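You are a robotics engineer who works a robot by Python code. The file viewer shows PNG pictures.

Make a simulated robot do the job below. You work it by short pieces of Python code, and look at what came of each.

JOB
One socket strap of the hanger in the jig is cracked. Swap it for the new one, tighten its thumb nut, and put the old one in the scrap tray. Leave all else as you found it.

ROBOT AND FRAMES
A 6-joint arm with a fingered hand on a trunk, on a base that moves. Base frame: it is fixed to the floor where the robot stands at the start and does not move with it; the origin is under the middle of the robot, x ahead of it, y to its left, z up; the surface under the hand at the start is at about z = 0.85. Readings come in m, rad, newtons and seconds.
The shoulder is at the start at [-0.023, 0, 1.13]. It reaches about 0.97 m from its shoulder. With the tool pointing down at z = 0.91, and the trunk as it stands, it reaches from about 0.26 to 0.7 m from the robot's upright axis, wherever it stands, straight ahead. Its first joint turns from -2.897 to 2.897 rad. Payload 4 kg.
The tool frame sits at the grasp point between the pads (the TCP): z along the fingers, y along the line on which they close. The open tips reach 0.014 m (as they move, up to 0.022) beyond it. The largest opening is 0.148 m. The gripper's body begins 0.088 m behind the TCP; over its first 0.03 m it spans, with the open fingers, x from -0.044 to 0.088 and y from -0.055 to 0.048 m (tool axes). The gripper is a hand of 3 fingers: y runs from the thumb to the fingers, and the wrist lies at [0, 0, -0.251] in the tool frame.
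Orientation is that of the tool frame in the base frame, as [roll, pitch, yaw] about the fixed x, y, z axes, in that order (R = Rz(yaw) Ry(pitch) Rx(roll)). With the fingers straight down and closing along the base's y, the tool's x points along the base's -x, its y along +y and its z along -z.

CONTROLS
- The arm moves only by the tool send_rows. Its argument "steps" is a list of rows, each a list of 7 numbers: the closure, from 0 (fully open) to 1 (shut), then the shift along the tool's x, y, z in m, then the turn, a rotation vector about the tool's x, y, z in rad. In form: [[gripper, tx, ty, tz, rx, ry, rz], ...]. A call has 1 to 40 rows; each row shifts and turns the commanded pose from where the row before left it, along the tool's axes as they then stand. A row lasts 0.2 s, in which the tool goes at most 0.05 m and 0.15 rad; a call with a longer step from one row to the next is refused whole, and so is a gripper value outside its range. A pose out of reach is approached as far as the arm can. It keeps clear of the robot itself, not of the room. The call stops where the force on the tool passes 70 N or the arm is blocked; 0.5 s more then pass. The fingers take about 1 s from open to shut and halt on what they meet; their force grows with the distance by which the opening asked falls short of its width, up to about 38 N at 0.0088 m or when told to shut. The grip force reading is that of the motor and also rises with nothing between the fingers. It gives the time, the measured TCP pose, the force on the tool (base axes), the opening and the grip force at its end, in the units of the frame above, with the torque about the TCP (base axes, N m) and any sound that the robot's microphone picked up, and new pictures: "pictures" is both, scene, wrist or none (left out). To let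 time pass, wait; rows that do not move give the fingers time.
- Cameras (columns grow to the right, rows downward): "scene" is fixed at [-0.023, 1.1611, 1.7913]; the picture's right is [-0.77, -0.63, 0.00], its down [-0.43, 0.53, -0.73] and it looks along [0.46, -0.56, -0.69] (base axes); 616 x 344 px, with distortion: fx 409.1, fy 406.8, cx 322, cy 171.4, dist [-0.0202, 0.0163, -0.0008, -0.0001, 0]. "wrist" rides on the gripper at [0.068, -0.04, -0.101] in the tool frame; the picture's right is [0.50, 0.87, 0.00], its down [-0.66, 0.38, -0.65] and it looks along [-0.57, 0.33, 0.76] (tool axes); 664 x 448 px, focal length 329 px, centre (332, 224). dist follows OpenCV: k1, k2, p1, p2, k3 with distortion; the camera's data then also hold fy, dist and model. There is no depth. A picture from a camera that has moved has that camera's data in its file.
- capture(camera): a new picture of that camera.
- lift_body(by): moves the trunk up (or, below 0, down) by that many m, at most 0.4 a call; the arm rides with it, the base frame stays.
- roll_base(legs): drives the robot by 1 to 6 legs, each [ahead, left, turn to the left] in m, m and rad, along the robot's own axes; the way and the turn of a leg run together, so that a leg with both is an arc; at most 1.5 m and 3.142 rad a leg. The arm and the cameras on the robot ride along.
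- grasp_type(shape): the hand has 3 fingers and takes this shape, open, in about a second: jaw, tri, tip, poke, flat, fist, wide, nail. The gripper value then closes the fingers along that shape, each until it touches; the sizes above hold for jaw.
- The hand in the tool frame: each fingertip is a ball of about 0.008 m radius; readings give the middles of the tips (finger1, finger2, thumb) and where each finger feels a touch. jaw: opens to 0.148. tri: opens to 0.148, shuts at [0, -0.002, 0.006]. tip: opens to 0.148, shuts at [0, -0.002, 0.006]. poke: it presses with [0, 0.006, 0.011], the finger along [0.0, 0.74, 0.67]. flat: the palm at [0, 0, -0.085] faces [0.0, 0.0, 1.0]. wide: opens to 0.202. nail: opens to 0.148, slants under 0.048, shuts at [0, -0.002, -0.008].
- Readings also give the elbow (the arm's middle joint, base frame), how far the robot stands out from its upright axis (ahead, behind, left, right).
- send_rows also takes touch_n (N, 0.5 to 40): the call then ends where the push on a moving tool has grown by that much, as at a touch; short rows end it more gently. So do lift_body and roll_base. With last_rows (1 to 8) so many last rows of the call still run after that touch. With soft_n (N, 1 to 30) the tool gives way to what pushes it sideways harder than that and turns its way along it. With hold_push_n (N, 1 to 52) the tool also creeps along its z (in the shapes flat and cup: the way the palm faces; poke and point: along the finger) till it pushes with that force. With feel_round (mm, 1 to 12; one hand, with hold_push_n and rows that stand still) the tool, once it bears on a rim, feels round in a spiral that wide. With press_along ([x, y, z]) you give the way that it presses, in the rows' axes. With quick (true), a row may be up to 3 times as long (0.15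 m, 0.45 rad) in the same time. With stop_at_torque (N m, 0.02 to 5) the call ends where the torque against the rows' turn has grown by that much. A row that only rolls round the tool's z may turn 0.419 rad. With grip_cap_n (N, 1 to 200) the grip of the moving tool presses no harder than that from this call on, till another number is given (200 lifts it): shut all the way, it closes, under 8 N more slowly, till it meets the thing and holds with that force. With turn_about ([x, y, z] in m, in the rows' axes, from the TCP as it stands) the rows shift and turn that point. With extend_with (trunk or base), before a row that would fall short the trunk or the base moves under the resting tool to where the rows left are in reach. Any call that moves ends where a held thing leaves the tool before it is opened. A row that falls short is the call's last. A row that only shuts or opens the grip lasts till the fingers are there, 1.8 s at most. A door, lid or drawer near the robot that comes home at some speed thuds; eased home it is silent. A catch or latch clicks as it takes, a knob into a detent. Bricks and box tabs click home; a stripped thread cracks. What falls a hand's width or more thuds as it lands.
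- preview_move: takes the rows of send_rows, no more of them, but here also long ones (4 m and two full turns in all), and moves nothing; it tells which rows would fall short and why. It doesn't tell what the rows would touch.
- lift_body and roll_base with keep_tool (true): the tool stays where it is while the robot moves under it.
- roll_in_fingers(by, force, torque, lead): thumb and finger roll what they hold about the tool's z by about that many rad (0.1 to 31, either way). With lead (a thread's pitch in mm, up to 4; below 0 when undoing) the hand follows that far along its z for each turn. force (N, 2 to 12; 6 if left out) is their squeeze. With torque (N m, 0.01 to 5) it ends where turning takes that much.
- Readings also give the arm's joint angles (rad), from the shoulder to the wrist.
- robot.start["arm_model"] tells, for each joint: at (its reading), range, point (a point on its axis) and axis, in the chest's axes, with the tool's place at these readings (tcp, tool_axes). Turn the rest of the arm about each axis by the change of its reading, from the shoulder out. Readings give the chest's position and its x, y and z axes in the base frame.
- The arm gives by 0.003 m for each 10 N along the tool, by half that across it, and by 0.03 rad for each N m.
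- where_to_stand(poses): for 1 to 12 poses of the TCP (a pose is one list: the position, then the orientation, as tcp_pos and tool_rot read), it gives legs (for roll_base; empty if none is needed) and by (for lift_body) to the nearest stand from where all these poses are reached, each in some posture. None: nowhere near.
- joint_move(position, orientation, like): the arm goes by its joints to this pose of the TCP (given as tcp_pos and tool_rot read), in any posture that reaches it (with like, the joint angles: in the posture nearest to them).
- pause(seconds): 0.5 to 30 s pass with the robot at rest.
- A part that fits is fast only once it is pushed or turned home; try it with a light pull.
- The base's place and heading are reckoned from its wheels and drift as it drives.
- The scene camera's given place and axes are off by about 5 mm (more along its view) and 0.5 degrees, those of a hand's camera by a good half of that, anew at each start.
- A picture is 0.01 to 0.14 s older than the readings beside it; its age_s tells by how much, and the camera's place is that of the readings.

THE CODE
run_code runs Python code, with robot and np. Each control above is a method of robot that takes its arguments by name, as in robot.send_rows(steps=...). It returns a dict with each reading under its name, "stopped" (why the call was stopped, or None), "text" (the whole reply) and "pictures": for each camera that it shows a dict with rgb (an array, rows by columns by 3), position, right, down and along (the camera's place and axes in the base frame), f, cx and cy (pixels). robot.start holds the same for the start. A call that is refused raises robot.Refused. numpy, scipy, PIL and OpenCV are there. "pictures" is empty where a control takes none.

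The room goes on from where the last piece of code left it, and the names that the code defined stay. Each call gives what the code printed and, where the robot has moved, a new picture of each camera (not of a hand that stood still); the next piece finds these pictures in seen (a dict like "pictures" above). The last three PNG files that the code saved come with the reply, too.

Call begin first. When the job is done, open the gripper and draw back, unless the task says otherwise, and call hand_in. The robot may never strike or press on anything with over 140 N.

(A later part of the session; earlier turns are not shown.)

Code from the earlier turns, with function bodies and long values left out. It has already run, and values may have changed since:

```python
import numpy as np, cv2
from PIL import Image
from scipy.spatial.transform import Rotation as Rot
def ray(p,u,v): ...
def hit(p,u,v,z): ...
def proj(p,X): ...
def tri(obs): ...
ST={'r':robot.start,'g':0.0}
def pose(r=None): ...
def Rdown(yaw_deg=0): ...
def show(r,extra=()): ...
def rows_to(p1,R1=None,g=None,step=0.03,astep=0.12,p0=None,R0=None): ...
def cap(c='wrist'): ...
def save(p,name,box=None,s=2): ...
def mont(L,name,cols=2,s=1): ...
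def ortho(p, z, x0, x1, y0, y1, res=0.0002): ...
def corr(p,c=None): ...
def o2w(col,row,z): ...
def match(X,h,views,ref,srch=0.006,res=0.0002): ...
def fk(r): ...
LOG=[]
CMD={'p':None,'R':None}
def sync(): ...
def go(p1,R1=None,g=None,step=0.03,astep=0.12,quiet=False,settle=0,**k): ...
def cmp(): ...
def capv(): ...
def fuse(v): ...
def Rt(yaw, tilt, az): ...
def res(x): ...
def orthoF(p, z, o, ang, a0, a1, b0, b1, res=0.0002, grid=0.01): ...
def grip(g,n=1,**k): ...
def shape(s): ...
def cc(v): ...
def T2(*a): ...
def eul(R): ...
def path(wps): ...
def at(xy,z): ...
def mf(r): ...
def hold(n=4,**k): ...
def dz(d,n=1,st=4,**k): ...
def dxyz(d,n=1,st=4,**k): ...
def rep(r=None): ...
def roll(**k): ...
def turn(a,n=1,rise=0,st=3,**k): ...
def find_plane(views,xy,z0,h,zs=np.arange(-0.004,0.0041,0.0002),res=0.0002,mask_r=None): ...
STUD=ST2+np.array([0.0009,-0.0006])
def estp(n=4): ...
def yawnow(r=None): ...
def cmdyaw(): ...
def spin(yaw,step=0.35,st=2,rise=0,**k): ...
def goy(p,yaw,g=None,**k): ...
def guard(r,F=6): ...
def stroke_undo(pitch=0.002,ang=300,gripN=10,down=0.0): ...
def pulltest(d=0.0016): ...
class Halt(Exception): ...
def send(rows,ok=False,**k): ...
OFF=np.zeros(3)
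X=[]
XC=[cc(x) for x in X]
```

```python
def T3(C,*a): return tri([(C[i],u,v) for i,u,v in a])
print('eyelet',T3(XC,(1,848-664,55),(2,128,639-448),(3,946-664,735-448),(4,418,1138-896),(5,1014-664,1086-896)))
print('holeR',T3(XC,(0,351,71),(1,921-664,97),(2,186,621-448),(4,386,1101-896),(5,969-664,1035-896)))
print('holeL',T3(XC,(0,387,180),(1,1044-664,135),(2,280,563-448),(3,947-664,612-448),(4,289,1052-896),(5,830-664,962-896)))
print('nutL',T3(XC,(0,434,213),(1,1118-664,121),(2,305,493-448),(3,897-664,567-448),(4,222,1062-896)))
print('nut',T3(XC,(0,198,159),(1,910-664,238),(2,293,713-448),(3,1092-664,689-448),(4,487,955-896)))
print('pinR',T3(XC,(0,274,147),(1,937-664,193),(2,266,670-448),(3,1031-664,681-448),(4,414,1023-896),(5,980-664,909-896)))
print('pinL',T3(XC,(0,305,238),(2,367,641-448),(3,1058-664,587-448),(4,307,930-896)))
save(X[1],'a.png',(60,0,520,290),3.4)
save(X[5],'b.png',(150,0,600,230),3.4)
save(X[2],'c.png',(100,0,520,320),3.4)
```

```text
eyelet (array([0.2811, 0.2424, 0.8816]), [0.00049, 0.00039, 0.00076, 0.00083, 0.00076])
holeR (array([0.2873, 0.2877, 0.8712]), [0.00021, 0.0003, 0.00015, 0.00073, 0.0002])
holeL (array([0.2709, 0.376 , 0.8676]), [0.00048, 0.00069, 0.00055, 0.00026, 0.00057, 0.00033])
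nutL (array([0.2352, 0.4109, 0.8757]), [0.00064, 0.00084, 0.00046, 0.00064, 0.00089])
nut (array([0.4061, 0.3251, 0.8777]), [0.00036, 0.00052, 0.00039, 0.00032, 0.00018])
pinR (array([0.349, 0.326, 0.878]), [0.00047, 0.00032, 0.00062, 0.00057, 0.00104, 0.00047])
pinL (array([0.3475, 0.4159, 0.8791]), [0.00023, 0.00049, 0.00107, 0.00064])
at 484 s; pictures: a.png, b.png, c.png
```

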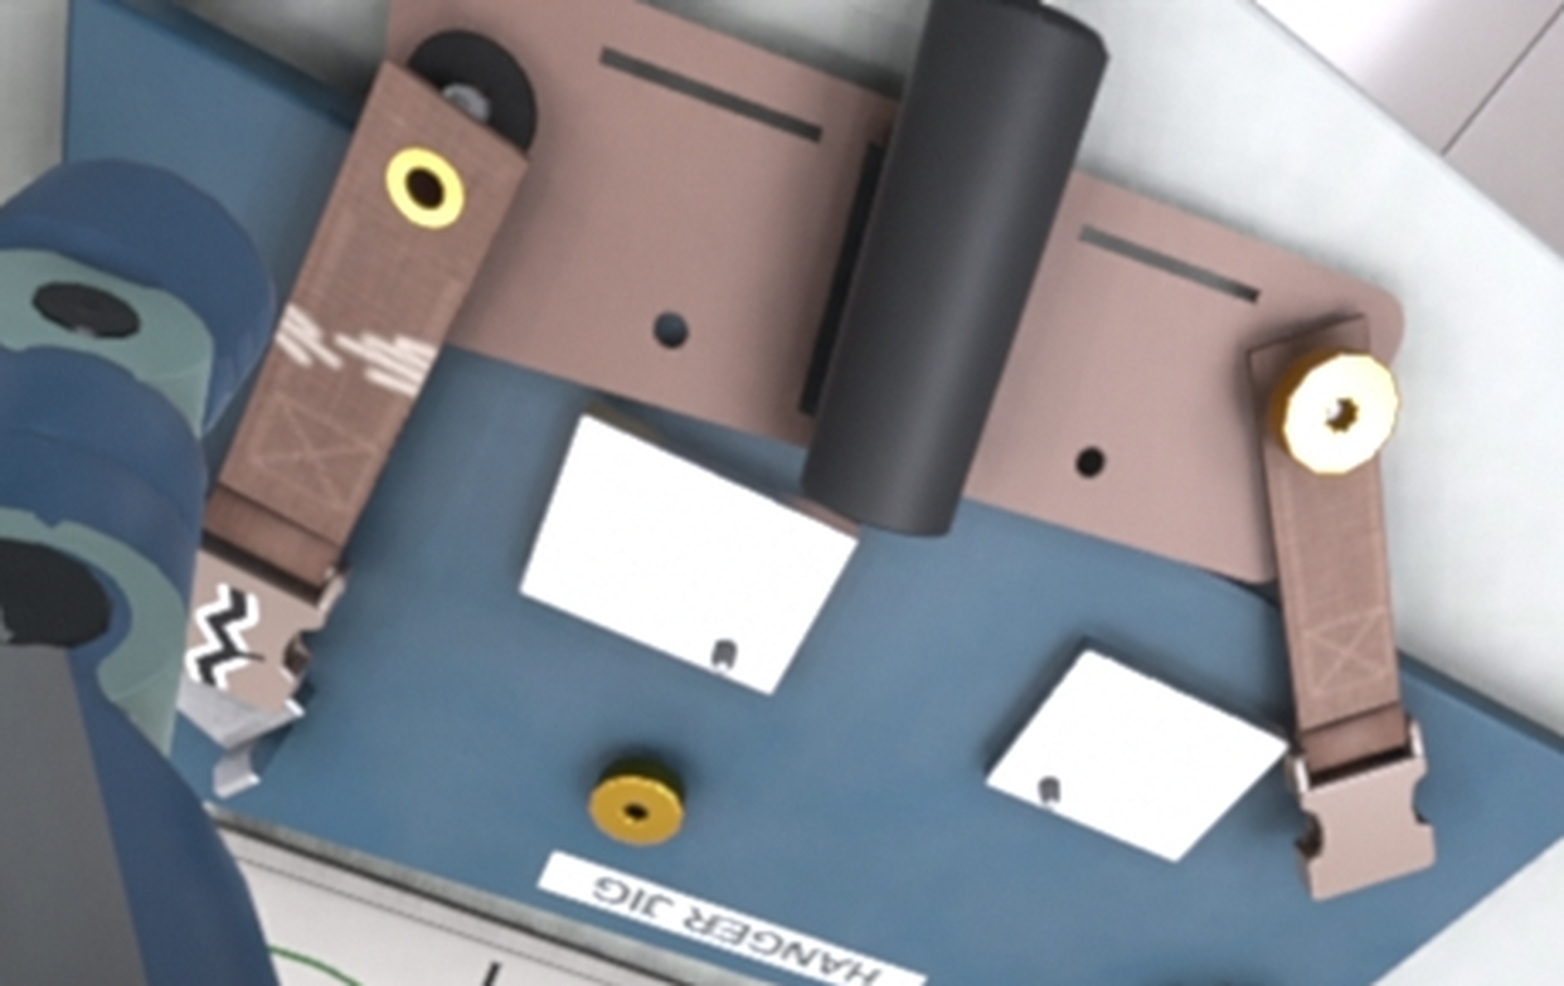

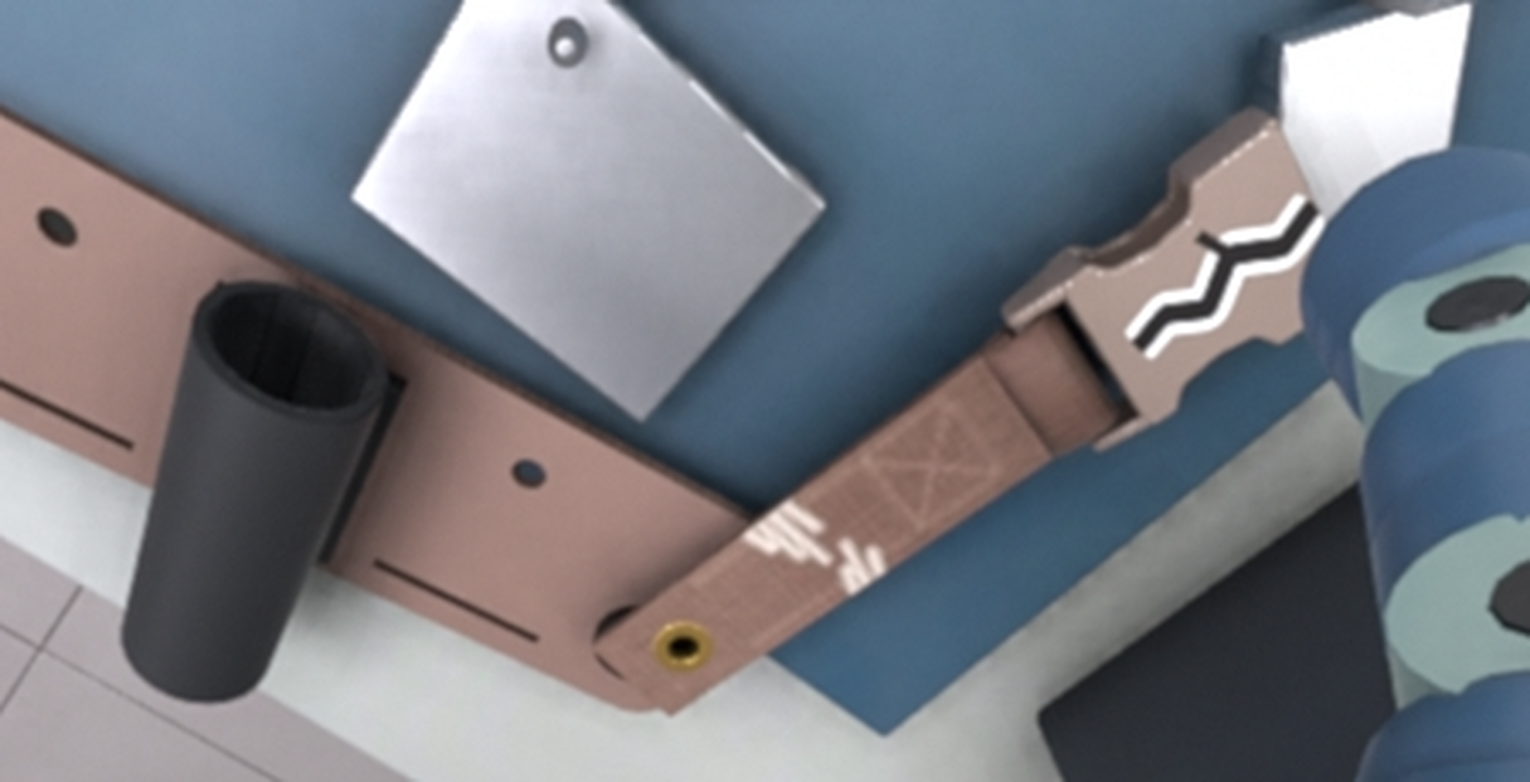

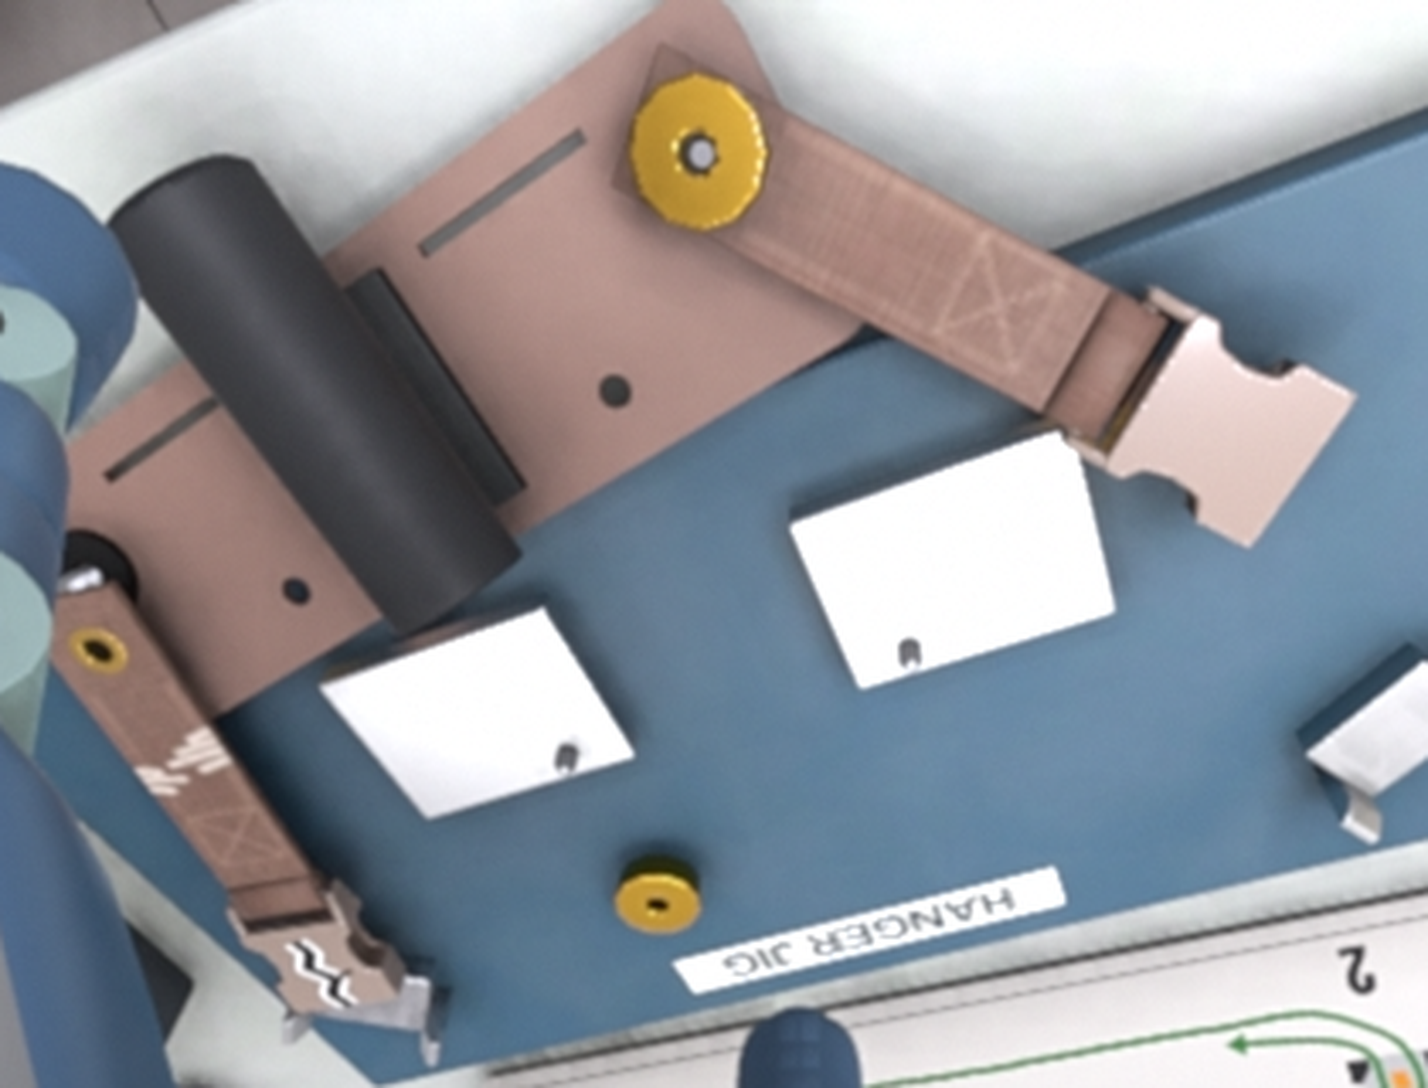

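```python
def q1(u,v): return (1,60+(u+.5)/3.4-.5,(v+.5)/3.4-.5)
def q5(u,v): return (5,150+(u+.5)/3.4-.5,(v+.5)/3.4-.5)
def q2(u,v): return (2,100+(u+.5)/3.4-.5,(v+.5)/3.4-.5)
E=T3(XC,q1(425,188),q5(682,647),q2(98,651));print('eye',E)
Sx=T3(XC,q1(313,450),q5(935,467),q2(248,838));print('stitch',Sx)
print('crack start',T3(XC,q1(238,590),q5(1138,347),q2(298,940)))
print('loop L',T3(XC,q1(345,553),q5(982,350),q2(303,880)),'loop R',T3(XC,q1(218,485),q5(1056,458),q2(228,893)))
print('stud top',T3(XC,q1(470,104),q2(68,585)))
HR=T3(XC,q1(670,330),q5(528,473),q2(296,591));HL=T3(XC,q1(1090,462),q5(57,227),q2(615,391));print(HR,HL)
SR=T3(XC,q1(602,55),q5(538,637),q2(108,476));SR2=T3(XC,q1(821,136),q5(375,565));SL=T3(XC,q1(1259,297),q2(583,135));SL2=T3(XC,q1(1080,233),q5(133,446),q2(422,251));print(SR,SR2,SL,SL2)
pts=np.array([HR[0],HL[0],SR[0],SR2[0],SL[0],SL2[0]]);c=pts.mean(0);U,s_,Vt=np.linalg.svd(pts-c);n=Vt[2]*np.sign(Vt[2][2]);print(n,(pts-c)@n,np.degrees(np.arccos(n[2])))
d=Sx[0]-E[0];print(np.degrees(np.arctan2(d[1],d[0])),d,np.linalg.norm(d))
mont([orthoF(XC[i],0.880,E[0][:2],np.degrees(np.arctan2(d[1],d[0])),-0.03,0.135,-0.04,0.05) for i in (1,5)],'a.png',1,1.5)
```

```text
eye (array([0.2809, 0.2428, 0.8814]), [0.00046, 0.0002, 0.00057])
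stitch (array([0.3411, 0.235 , 0.8814]), [0.0013, 0.00143, 0.0024])
crack start (array([0.3769, 0.2282, 0.8868]), [0.00028, 0.00079, 0.00101])
loop L (array([0.3588, 0.245 , 0.8845]), [0.00062, 0.00099, 0.00128]) loop R (array([0.3559, 0.2202, 0.884 ]), [0.00069, 0.00043, 0.00093])
stud top (array([0.2664, 0.2447, 0.8761]), [0.00049, 0.00049])
(array([0.2873, 0.2878, 0.8709]), [0.00042, 0.0002, 0.00051]) (array([0.271 , 0.3762, 0.8673]), [0.00033, 0.00023, 0.00053])
(array([0.2521, 0.2599, 0.8612]), [0.00027, 0.0002, 0.00042]) (array([0.2444, 0.2984, 0.8613]), [0.00021, 0.00021]) (array([0.2282, 0.3893, 0.8567]), [0.00053, 0.00053]) (array([0.2355, 0.3502, 0.8583]), [0.00024, 0.00029, 0.0005])
[-0.2404 -0.0062  0.9706] [ 0.0001 -0.0001 -0.0007  0.0009 -0.0001 -0.0001] 13.917253153818944
-7.334872226877909 [ 0.0602 -0.0078 -0.    ] 0.06074700874958287
at 484 s; pictures: a.png
```

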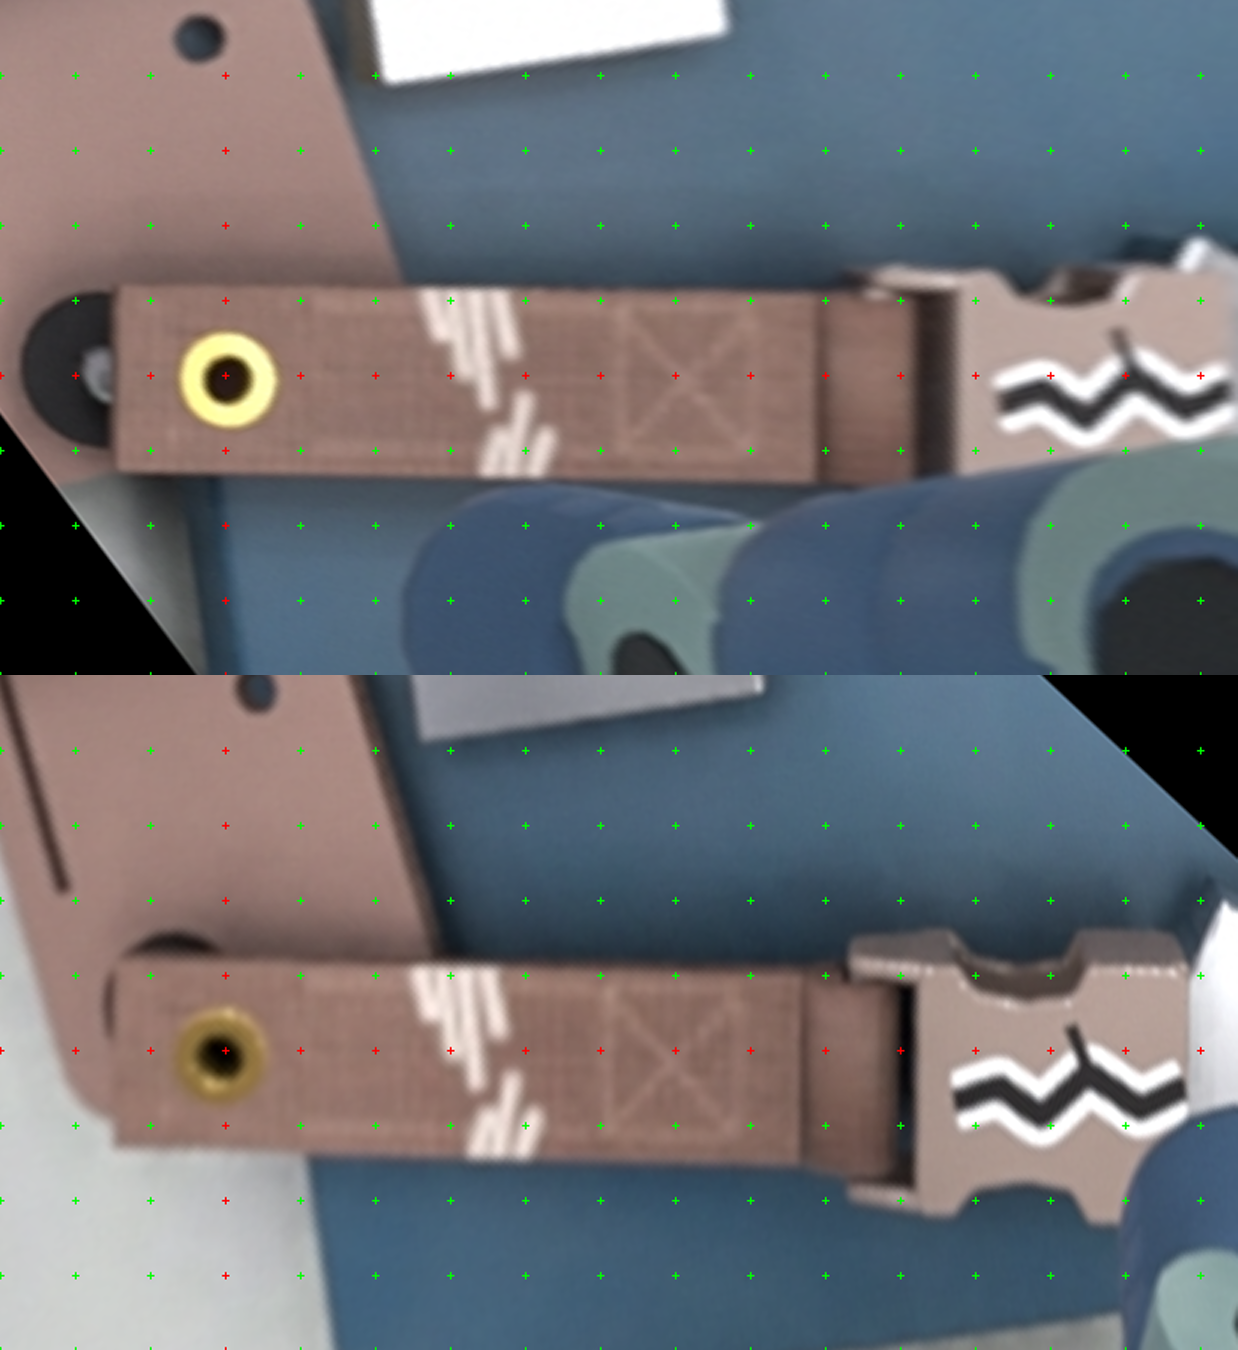

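```python
def ab(o,ang,a,b):
    c,s=np.cos(np.radians(ang)),np.sin(np.radians(ang));return np.array([o[0]+a*c-b*s,o[1]+a*s+b*c])
def fused(r=None):
    r=r or ST['r'];return (np.array(r['tcp_pos'])+fk(r)[0]-np.array([0.0004,0,0.0006]))/2
def tstep(d,step=0.001,F=1.5,st=4):
    # guarded descent in short steps
    n=int(np.ceil(abs(d)/step))
    for i in range(n):
        r=dz(d/n,st=st)
        if r.get('touch') or abs(mf(r)[2])>F: print('contact after',i+1,'of',n);break
    rep();return r
ang=-8.3;G=ab(E[0],ang,0.052,0.0064)
goy(at(G,0.95),ang,g=0.67,astep=0.14,settle=2,quiet=True)
for z in (0.925,0.91,0.902): go(at(G,z),Rdown(ang),step=0.005,settle=3,quiet=True)
OFF=OFF-estp(3);print(OFF)
go(at(G,0.898),Rdown(ang),step=0.003,settle=3,quiet=True);rep()
v=capv();save(v,'a.png')
A=cc(v);Image.fromarray(orthoF(A,0.882,E[0][:2],ang,-0.03,0.135,-0.04,0.05,0.00013)).save('b.png')
```

```text
[0.0008 0.0012 0.0026]
None tcp [0.3334, 0.2411, 0.8986] fk [0.3338 0.2422 0.8987] cmd [0.334  0.2428 0.9006] F [-0.06 -0.05 -0.13] M [-0.02, 0.01, 0.0] gap 0.0512 0.2 touch None []
at 495 s; pictures: scene, wrist, a.png, b.png
```

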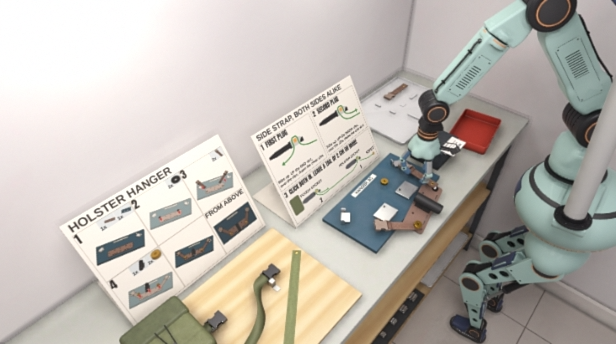

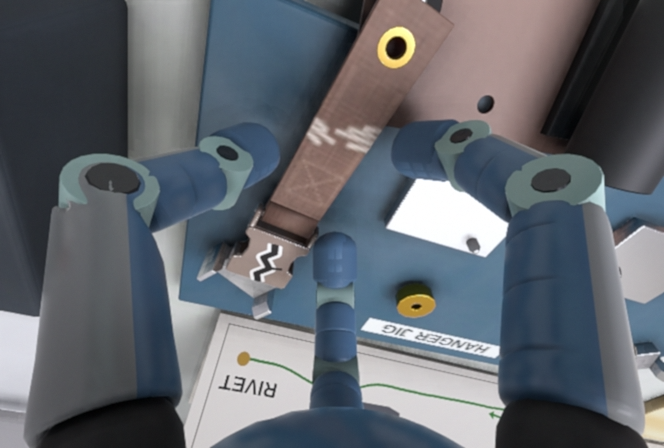

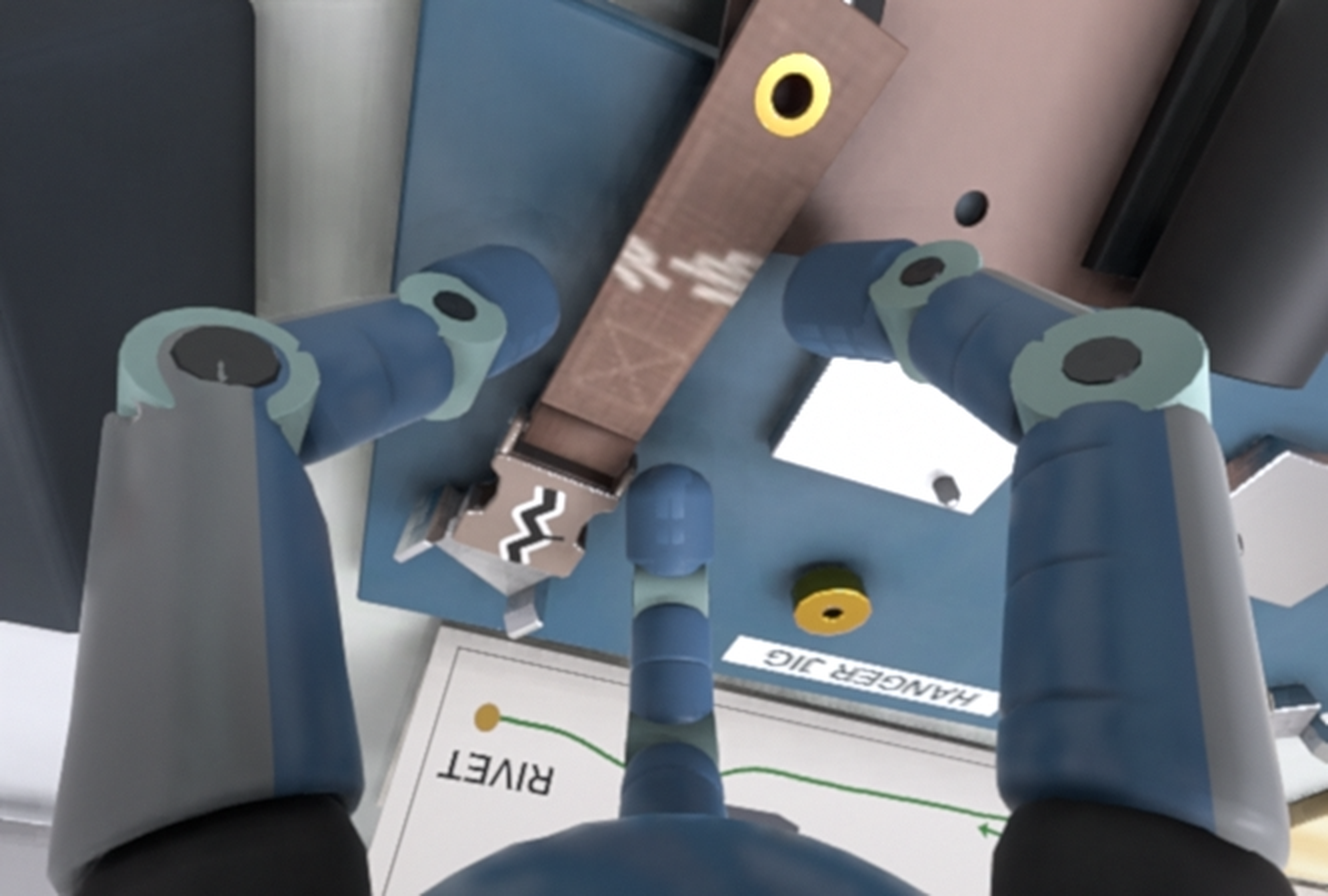

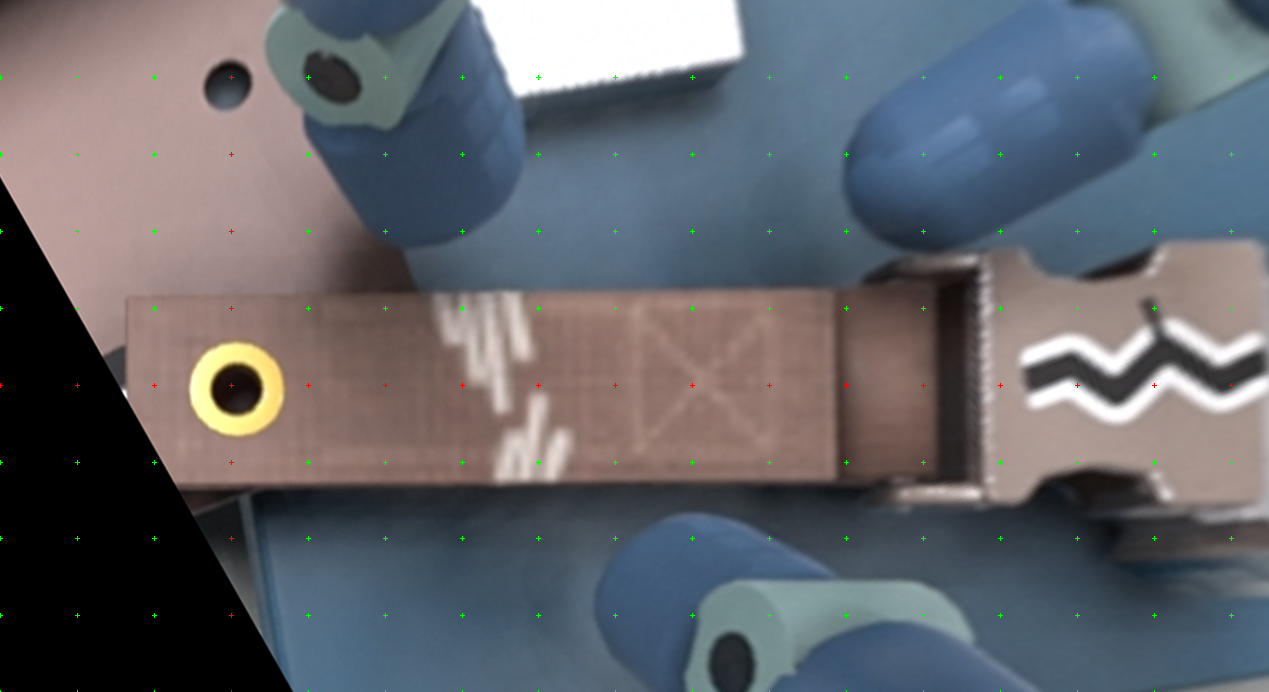

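```python
r=tstep(-0.0115,0.0015)
v=capv();save(v,'a.png')
```

```text
None tcp [0.334, 0.2419, 0.8863] fk [0.3336 0.2422 0.8875] cmd [0.334  0.2428 0.8891] F [0.02 0.1  0.35] M [0.0, 0.03, -0.05] gap 0.0512 0.1 touch None []
at 504 s; pictures: scene, wrist, a.png
```

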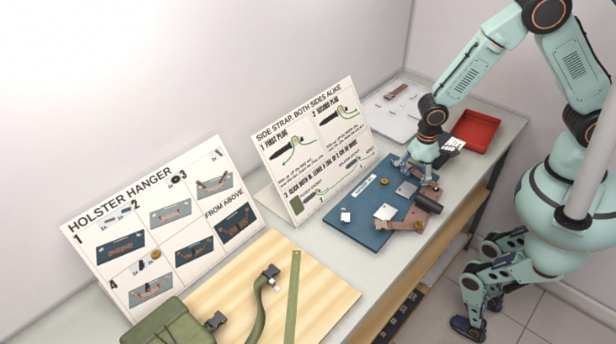

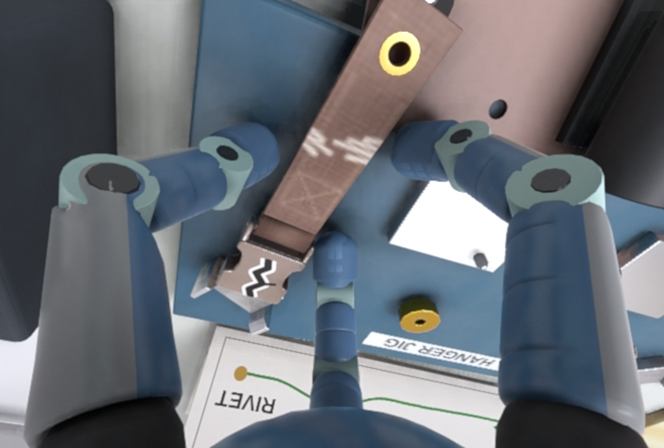

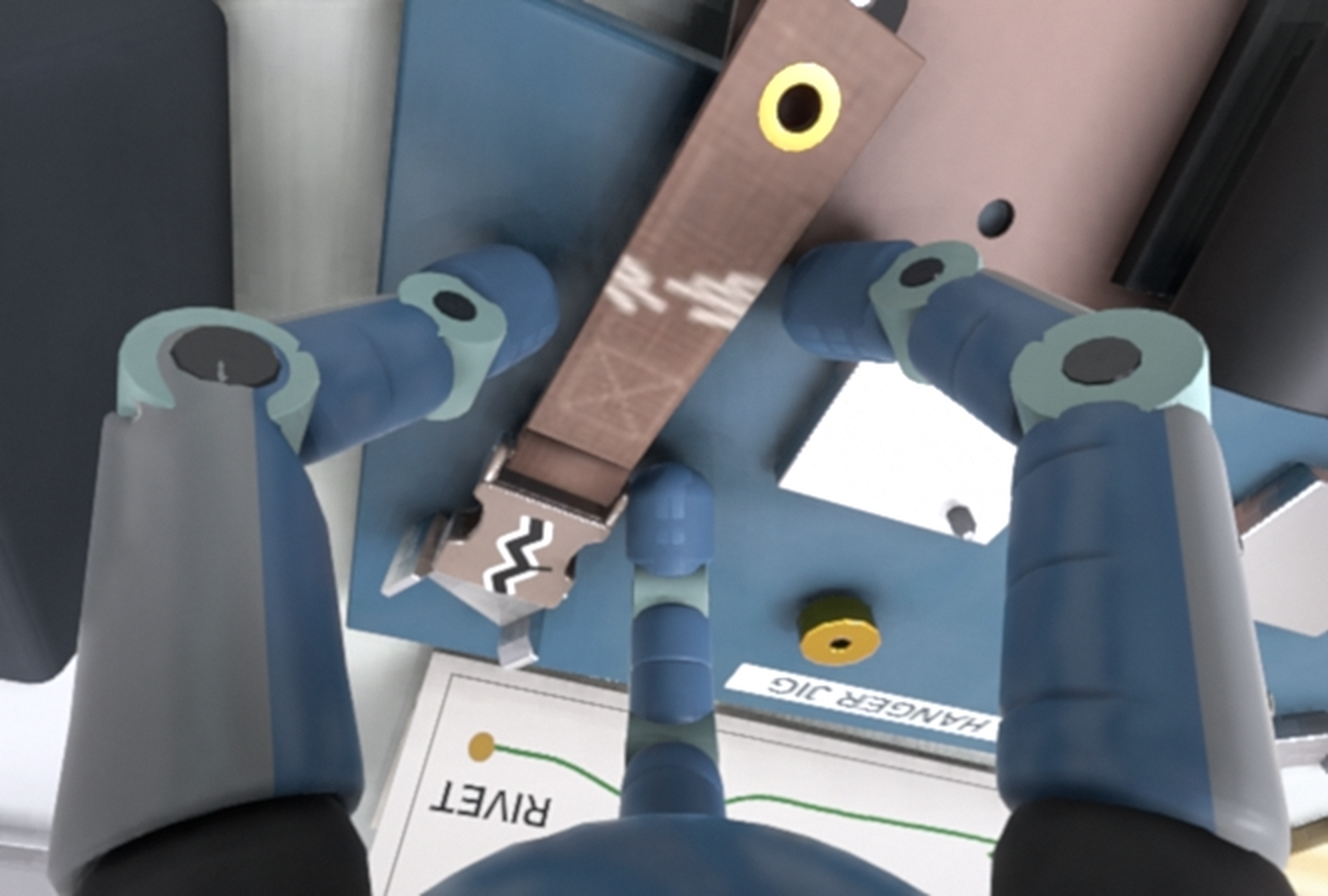

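```python
for g in (0.71,0.74,0.76):
    r=grip(g,3,grip_cap_n=5);rep()
r=grip(1.0,1,grip_cap_n=5);r=hold(4);rep();print(r['fingertips']);v1=capv()
r=dz(0.008,4);rep();v2=capv()
mont([v1['rgb'],v2['rgb']],'a.png',2,1.2)
```

```text
None tcp [0.334, 0.242, 0.8863] fk [0.3336 0.2422 0.8875] cmd [0.334  0.2428 0.8891] F [-0.06 -0.11  0.34] M [-0.01, 0.02, -0.01] gap 0.0416 0.2 touch None []
None tcp [0.334, 0.242, 0.8865] fk [0.3336 0.2422 0.8875] cmd [0.334  0.2428 0.8891] F [0.01 0.07 0.1 ] M [0.02, -0.02, 0.02] gap 0.0375 2.1 touch [[0.018, 0.0055, 0.0068], [-0.0178, 0.005, 0.0047], [0.0002, -0.0204, 0.0051]] []
None tcp [0.3339, 0.2419, 0.8867] fk [0.3332 0.2418 0.8875] cmd [0.334  0.2428 0.8891] F [-0.34  0.15  1.17] M [-0.01, 0.01, 0.02] gap 0.0363 1.4 touch [[0.018, 0.0056, 0.0074], [-0.0191, 0.0061, 0.0064], [0.0001, -0.0202, 0.0064]] []
None tcp [0.3329, 0.2416, 0.8876] fk [0.3332 0.2418 0.8876] cmd [0.334  0.2428 0.8891] F [ 0.16 -0.4   1.9 ] M [0.0, 0.0, 0.0] gap 0.034 5.4 touch [[0.0159, 0.0059, 0.007], [-0.0181, 0.0065, 0.0059], [-0.0011, -0.0196, 0.0059]] []
[[0.0166, 0.0105, 0.0043], [-0.0179, 0.0121, 0.0052], [-0.0001, -0.0248, 0.0058]]
None tcp [0.3344, 0.2406, 0.8932] fk [0.3337 0.2418 0.8939] cmd [0.334  0.2428 0.8971] F [ 0.11  0.13 -0.28] M [0.0, -0.02, 0.01] gap 0.0298 4.6 touch [[0.0169, 0.0064, 0.014], [-0.0156, 0.0071, 0.012], [-0.0001, -0.017, 0.0071]] []
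at 511 s; pictures: scene, wrist, a.png
```

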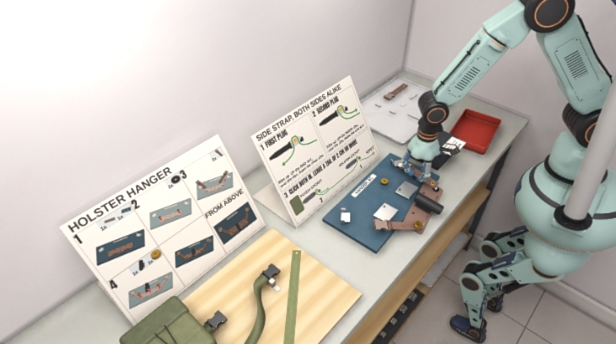

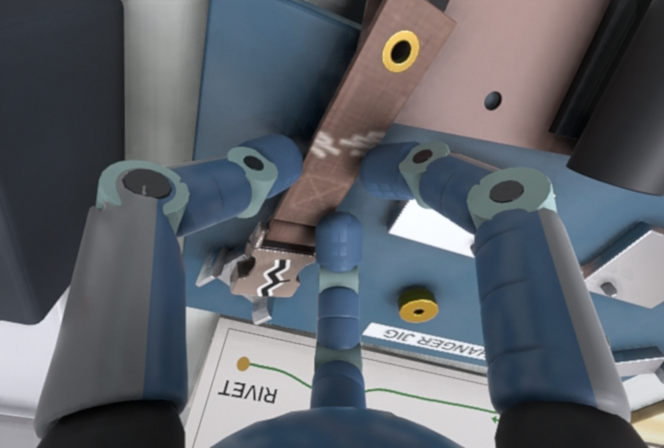

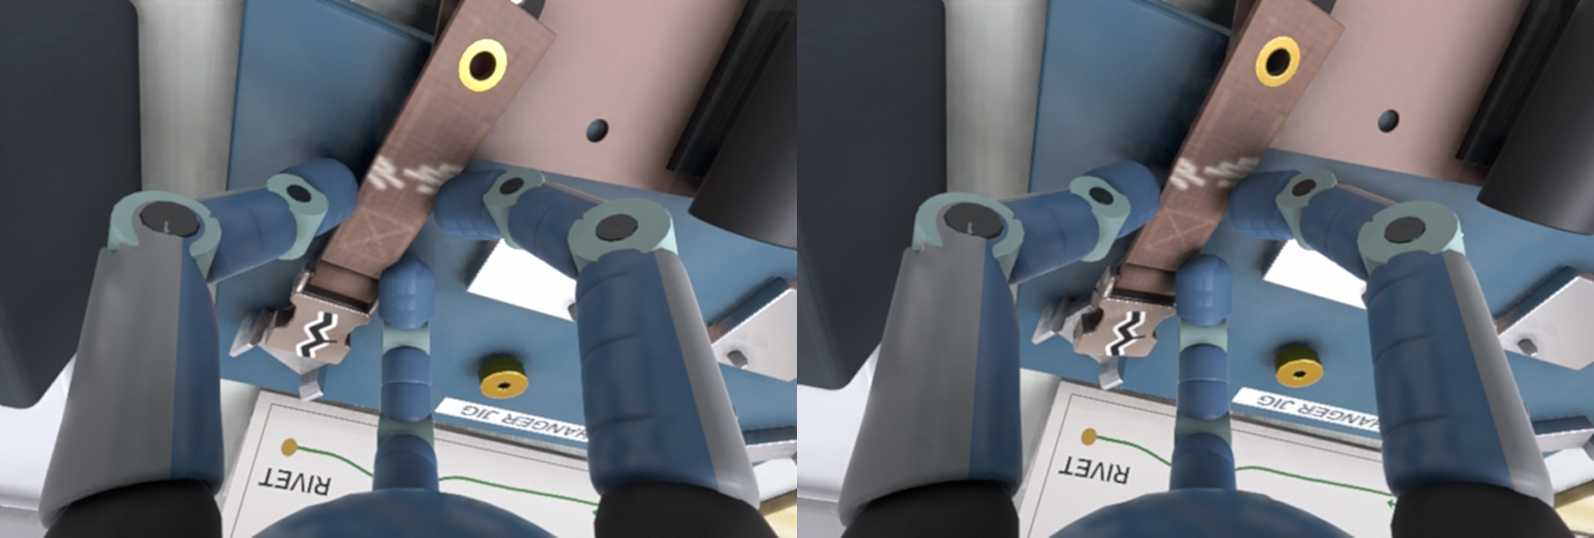

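```python
for i in range(4):
    r=hold(8,ok=True);print(r['stopped'],r['finger_gap'],r['grasp_force'],r.get('touch'),r['fingertips'],mf(r))
    if r['stopped']:break
v3=capv();save(v3,'a.png',(180,0,520,340),4)
```

```text
None 0.0274 5.0 [[0.0118, 0.0032, 0.0119], [-0.0154, 0.0062, 0.0136], [-0.0009, -0.0148, 0.0069]] [[0.0121, 0.0077, 0.0044], [-0.0158, 0.0107, 0.0046], [0.0003, -0.0204, 0.0056]] [ 0.06  0.   -0.11]
None 0.0266 4.9 [[0.0124, 0.0036, 0.0119], [-0.0167, 0.0052, 0.0135], [-0.0012, -0.0162, 0.0071]] [[0.0121, 0.0077, 0.0044], [-0.0145, 0.0096, 0.005], [0.0003, -0.0204, 0.0056]] [-0.17  0.18  0.45]
None 0.026 4.5 [[0.0128, 0.0027, 0.0131], [-0.0154, 0.0067, 0.0131], [-0.0015, -0.0163, 0.0083]] [[0.013, 0.0073, 0.0041], [-0.0145, 0.0096, 0.005], [-0.0001, -0.0206, 0.0061]] [-0.03  0.2  -0.02]
None 0.026 5.3 [[0.0131, 0.0032, 0.0134], [-0.0158, 0.0063, 0.0132], [-0.0011, -0.016, 0.0086]] [[0.013, 0.0073, 0.0041], [-0.0145, 0.0096, 0.005], [-0.0001, -0.0206, 0.0061]] [ 0.01 -0.17  0.03]
at 518 s; pictures: scene, wrist, a.png
```

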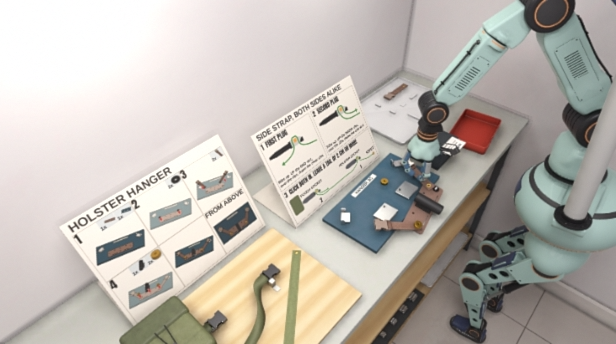

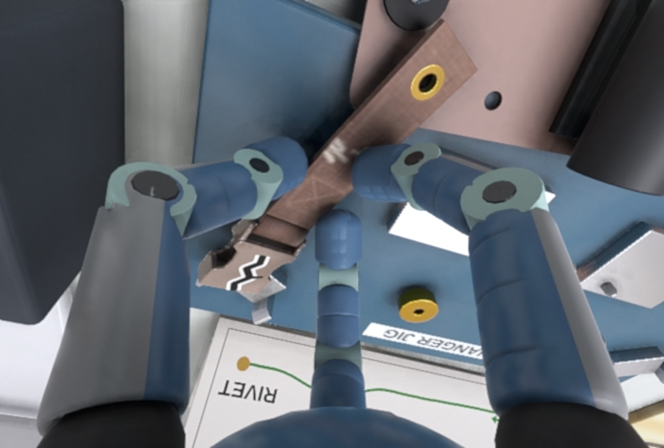

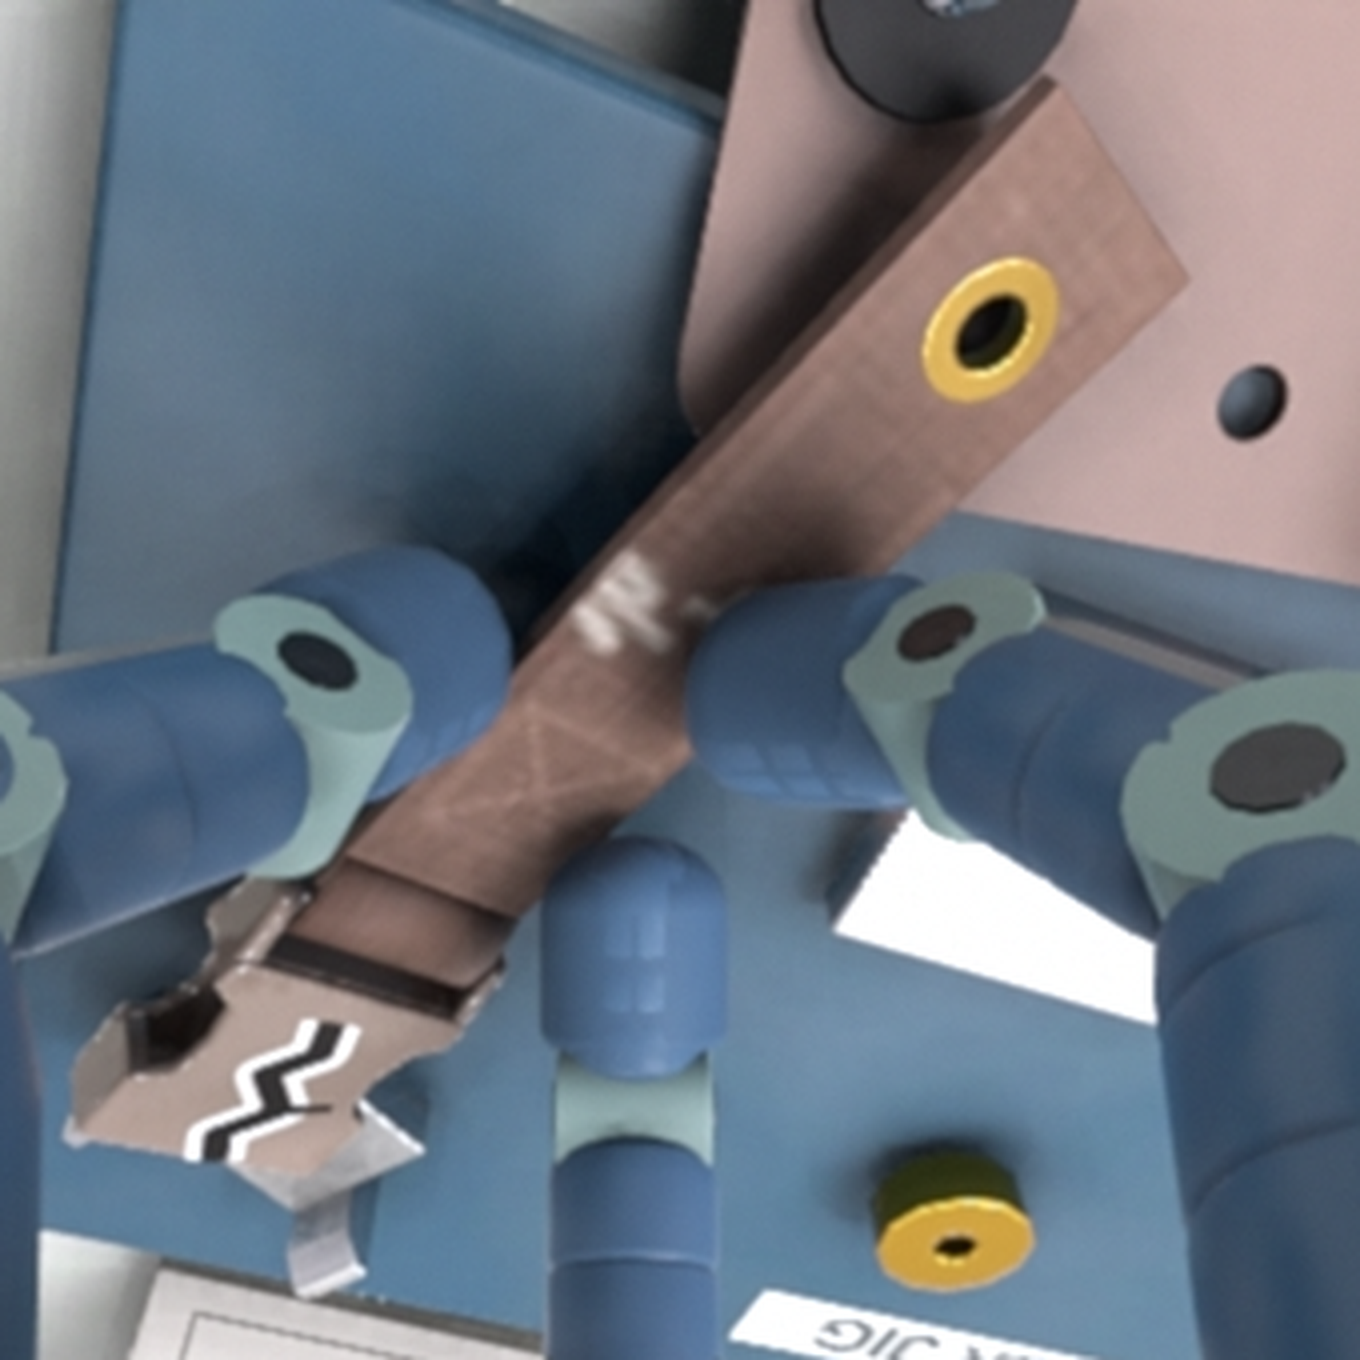

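```python
r=turn(-np.radians(12),3,st=0,ok=True);print(r['stopped'])
r=dz(-0.005,3,st=2,ok=True);rep();v4=capv()
r=grip(0.76,3,ok=True);r=grip(0.68,3,ok=True);rep();v5=capv()
mont([v4['rgb'],v5['rgb']],'a.png',2,1.2)
```

```text
None
None tcp [0.3349, 0.2431, 0.8905] fk [0.3337 0.2415 0.891 ] cmd [0.334  0.2428 0.8921] F [0.   0.26 3.08] M [0.04, 0.04, -0.01] gap 0.0272 4.5 touch [[0.0126, 0.0029, 0.0122], [-0.0164, 0.0059, 0.0127], [-0.0005, -0.0163, 0.0071]] []
None tcp [0.3343, 0.2415, 0.8901] fk [0.3342 0.2412 0.89  ] cmd [0.334  0.2428 0.8921] F [0.01 0.27 0.92] M [0.03, 0.0, -0.03] gap 0.0486 0.1 touch None []
at 522 s; pictures: scene, wrist, a.png
```

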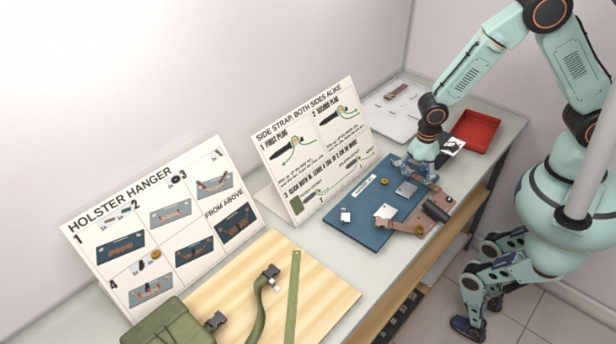

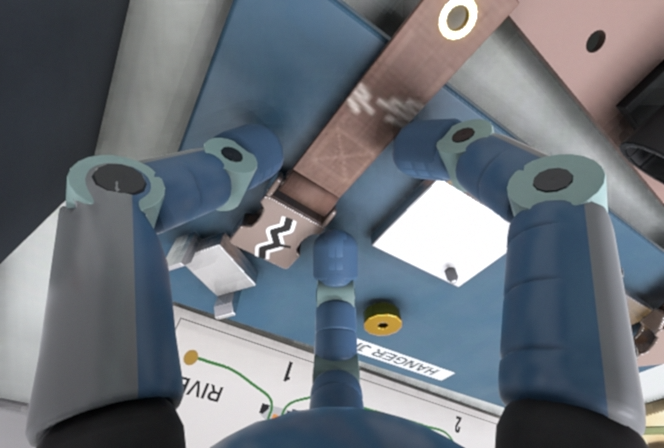

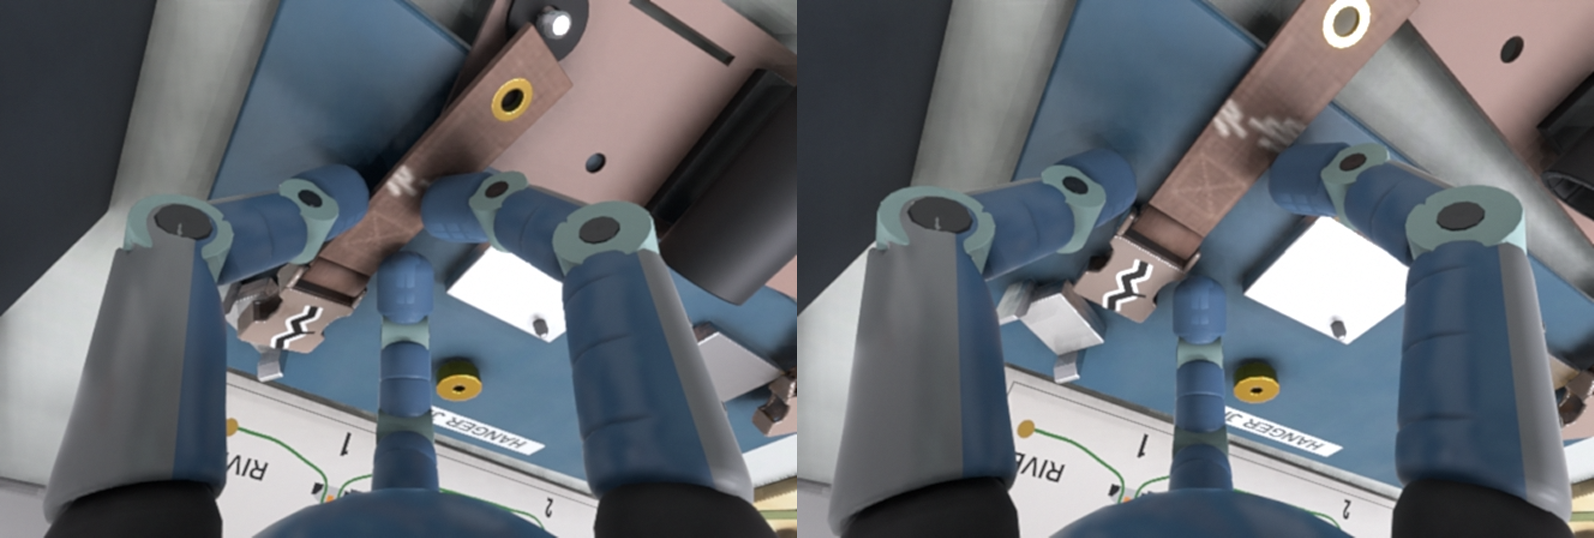

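```python
try:
    dz(0.03,6,st=1)
except Halt as e:
    print(str(e)[-150:]);dz(0.03,6,st=1)
rep()
assert pose()[0][2]>0.912
dz(0.05,3,st=1);rep()
X=[]
for (x,y,z,yaw) in [(0.28,0.27,0.98,50),(0.25,0.30,0.98,0),(0.25,0.40,0.98,-50),(0.25,0.42,0.98,-110),(0.26,0.36,0.98,-170),(0.29,0.27,0.97,-170)]:
    goy(at((x,y),z),yaw,g=0.0,astep=0.14,settle=3,quiet=True);cmp();X.append(capv())
XC=[cc(x) for x in X]
mont([x['rgb'] for x in X],'b.png',2,1)
save(cap('scene'),'a.png',(300,130,480,270),7)
```

```text
None tcp [0.3336, 0.2416, 0.9199] fk [0.3337 0.2414 0.9208] cmd [0.334  0.2428 0.9221] F [ 0.1 -0.1  0.5] M [0.01, -0.02, 0.02] gap 0.0482 0.1 touch None []
None tcp [0.3334, 0.2427, 0.9691] fk [0.333  0.2429 0.9693] cmd [0.334  0.2428 0.9721] F [0.6 0.8 0.4] M [0.01, 0.01, 0.0] gap 0.0482 0.1 touch None []
meas-cmd [-0.3506 -0.8849 -0.1336] [ 1.268  -3.151  -4.0744]  fk-cmd [-1.079  -0.7589 -0.1163] [-1.0769 -1.2263 -0.8388]
meas-cmd [ 0.1494 -1.7849 -3.1336] [-0.6018 -3.9986 -4.5938]  fk-cmd [ 0.2302 -1.499  -2.3371] [-0.9108 -4.2376 -1.9897]
meas-cmd [-0.1506 -1.6849 -1.4336] [-1.0244  1.2195  1.072 ]  fk-cmd [-0.5132 -0.5609 -1.3907] [-0.6545  2.3215  1.207 ]
meas-cmd [ 1.6494 -0.6849 -1.8336] [ 0.6374  4.6568 -2.7328]  fk-cmd [ 0.841  -0.5819 -0.4232] [ 0.1658  4.1741 -2.1633]
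meas-cmd [ 0.9494 -0.5849 -4.0336] [-1.8554 -4.3908  1.4619]  fk-cmd [ 1.3238 -0.866  -3.2814] [-1.4999 -3.0828  2.0733]
meas-cmd [ 1.5494 -0.7849 -0.6336] [ 0.1139 -4.0421  1.4659]  fk-cmd [ 0.7547 -0.3549  0.0904] [ 0.3838 -2.8428  2.2878]
at 539 s; pictures: scene, wrist, b.png, a.png
```

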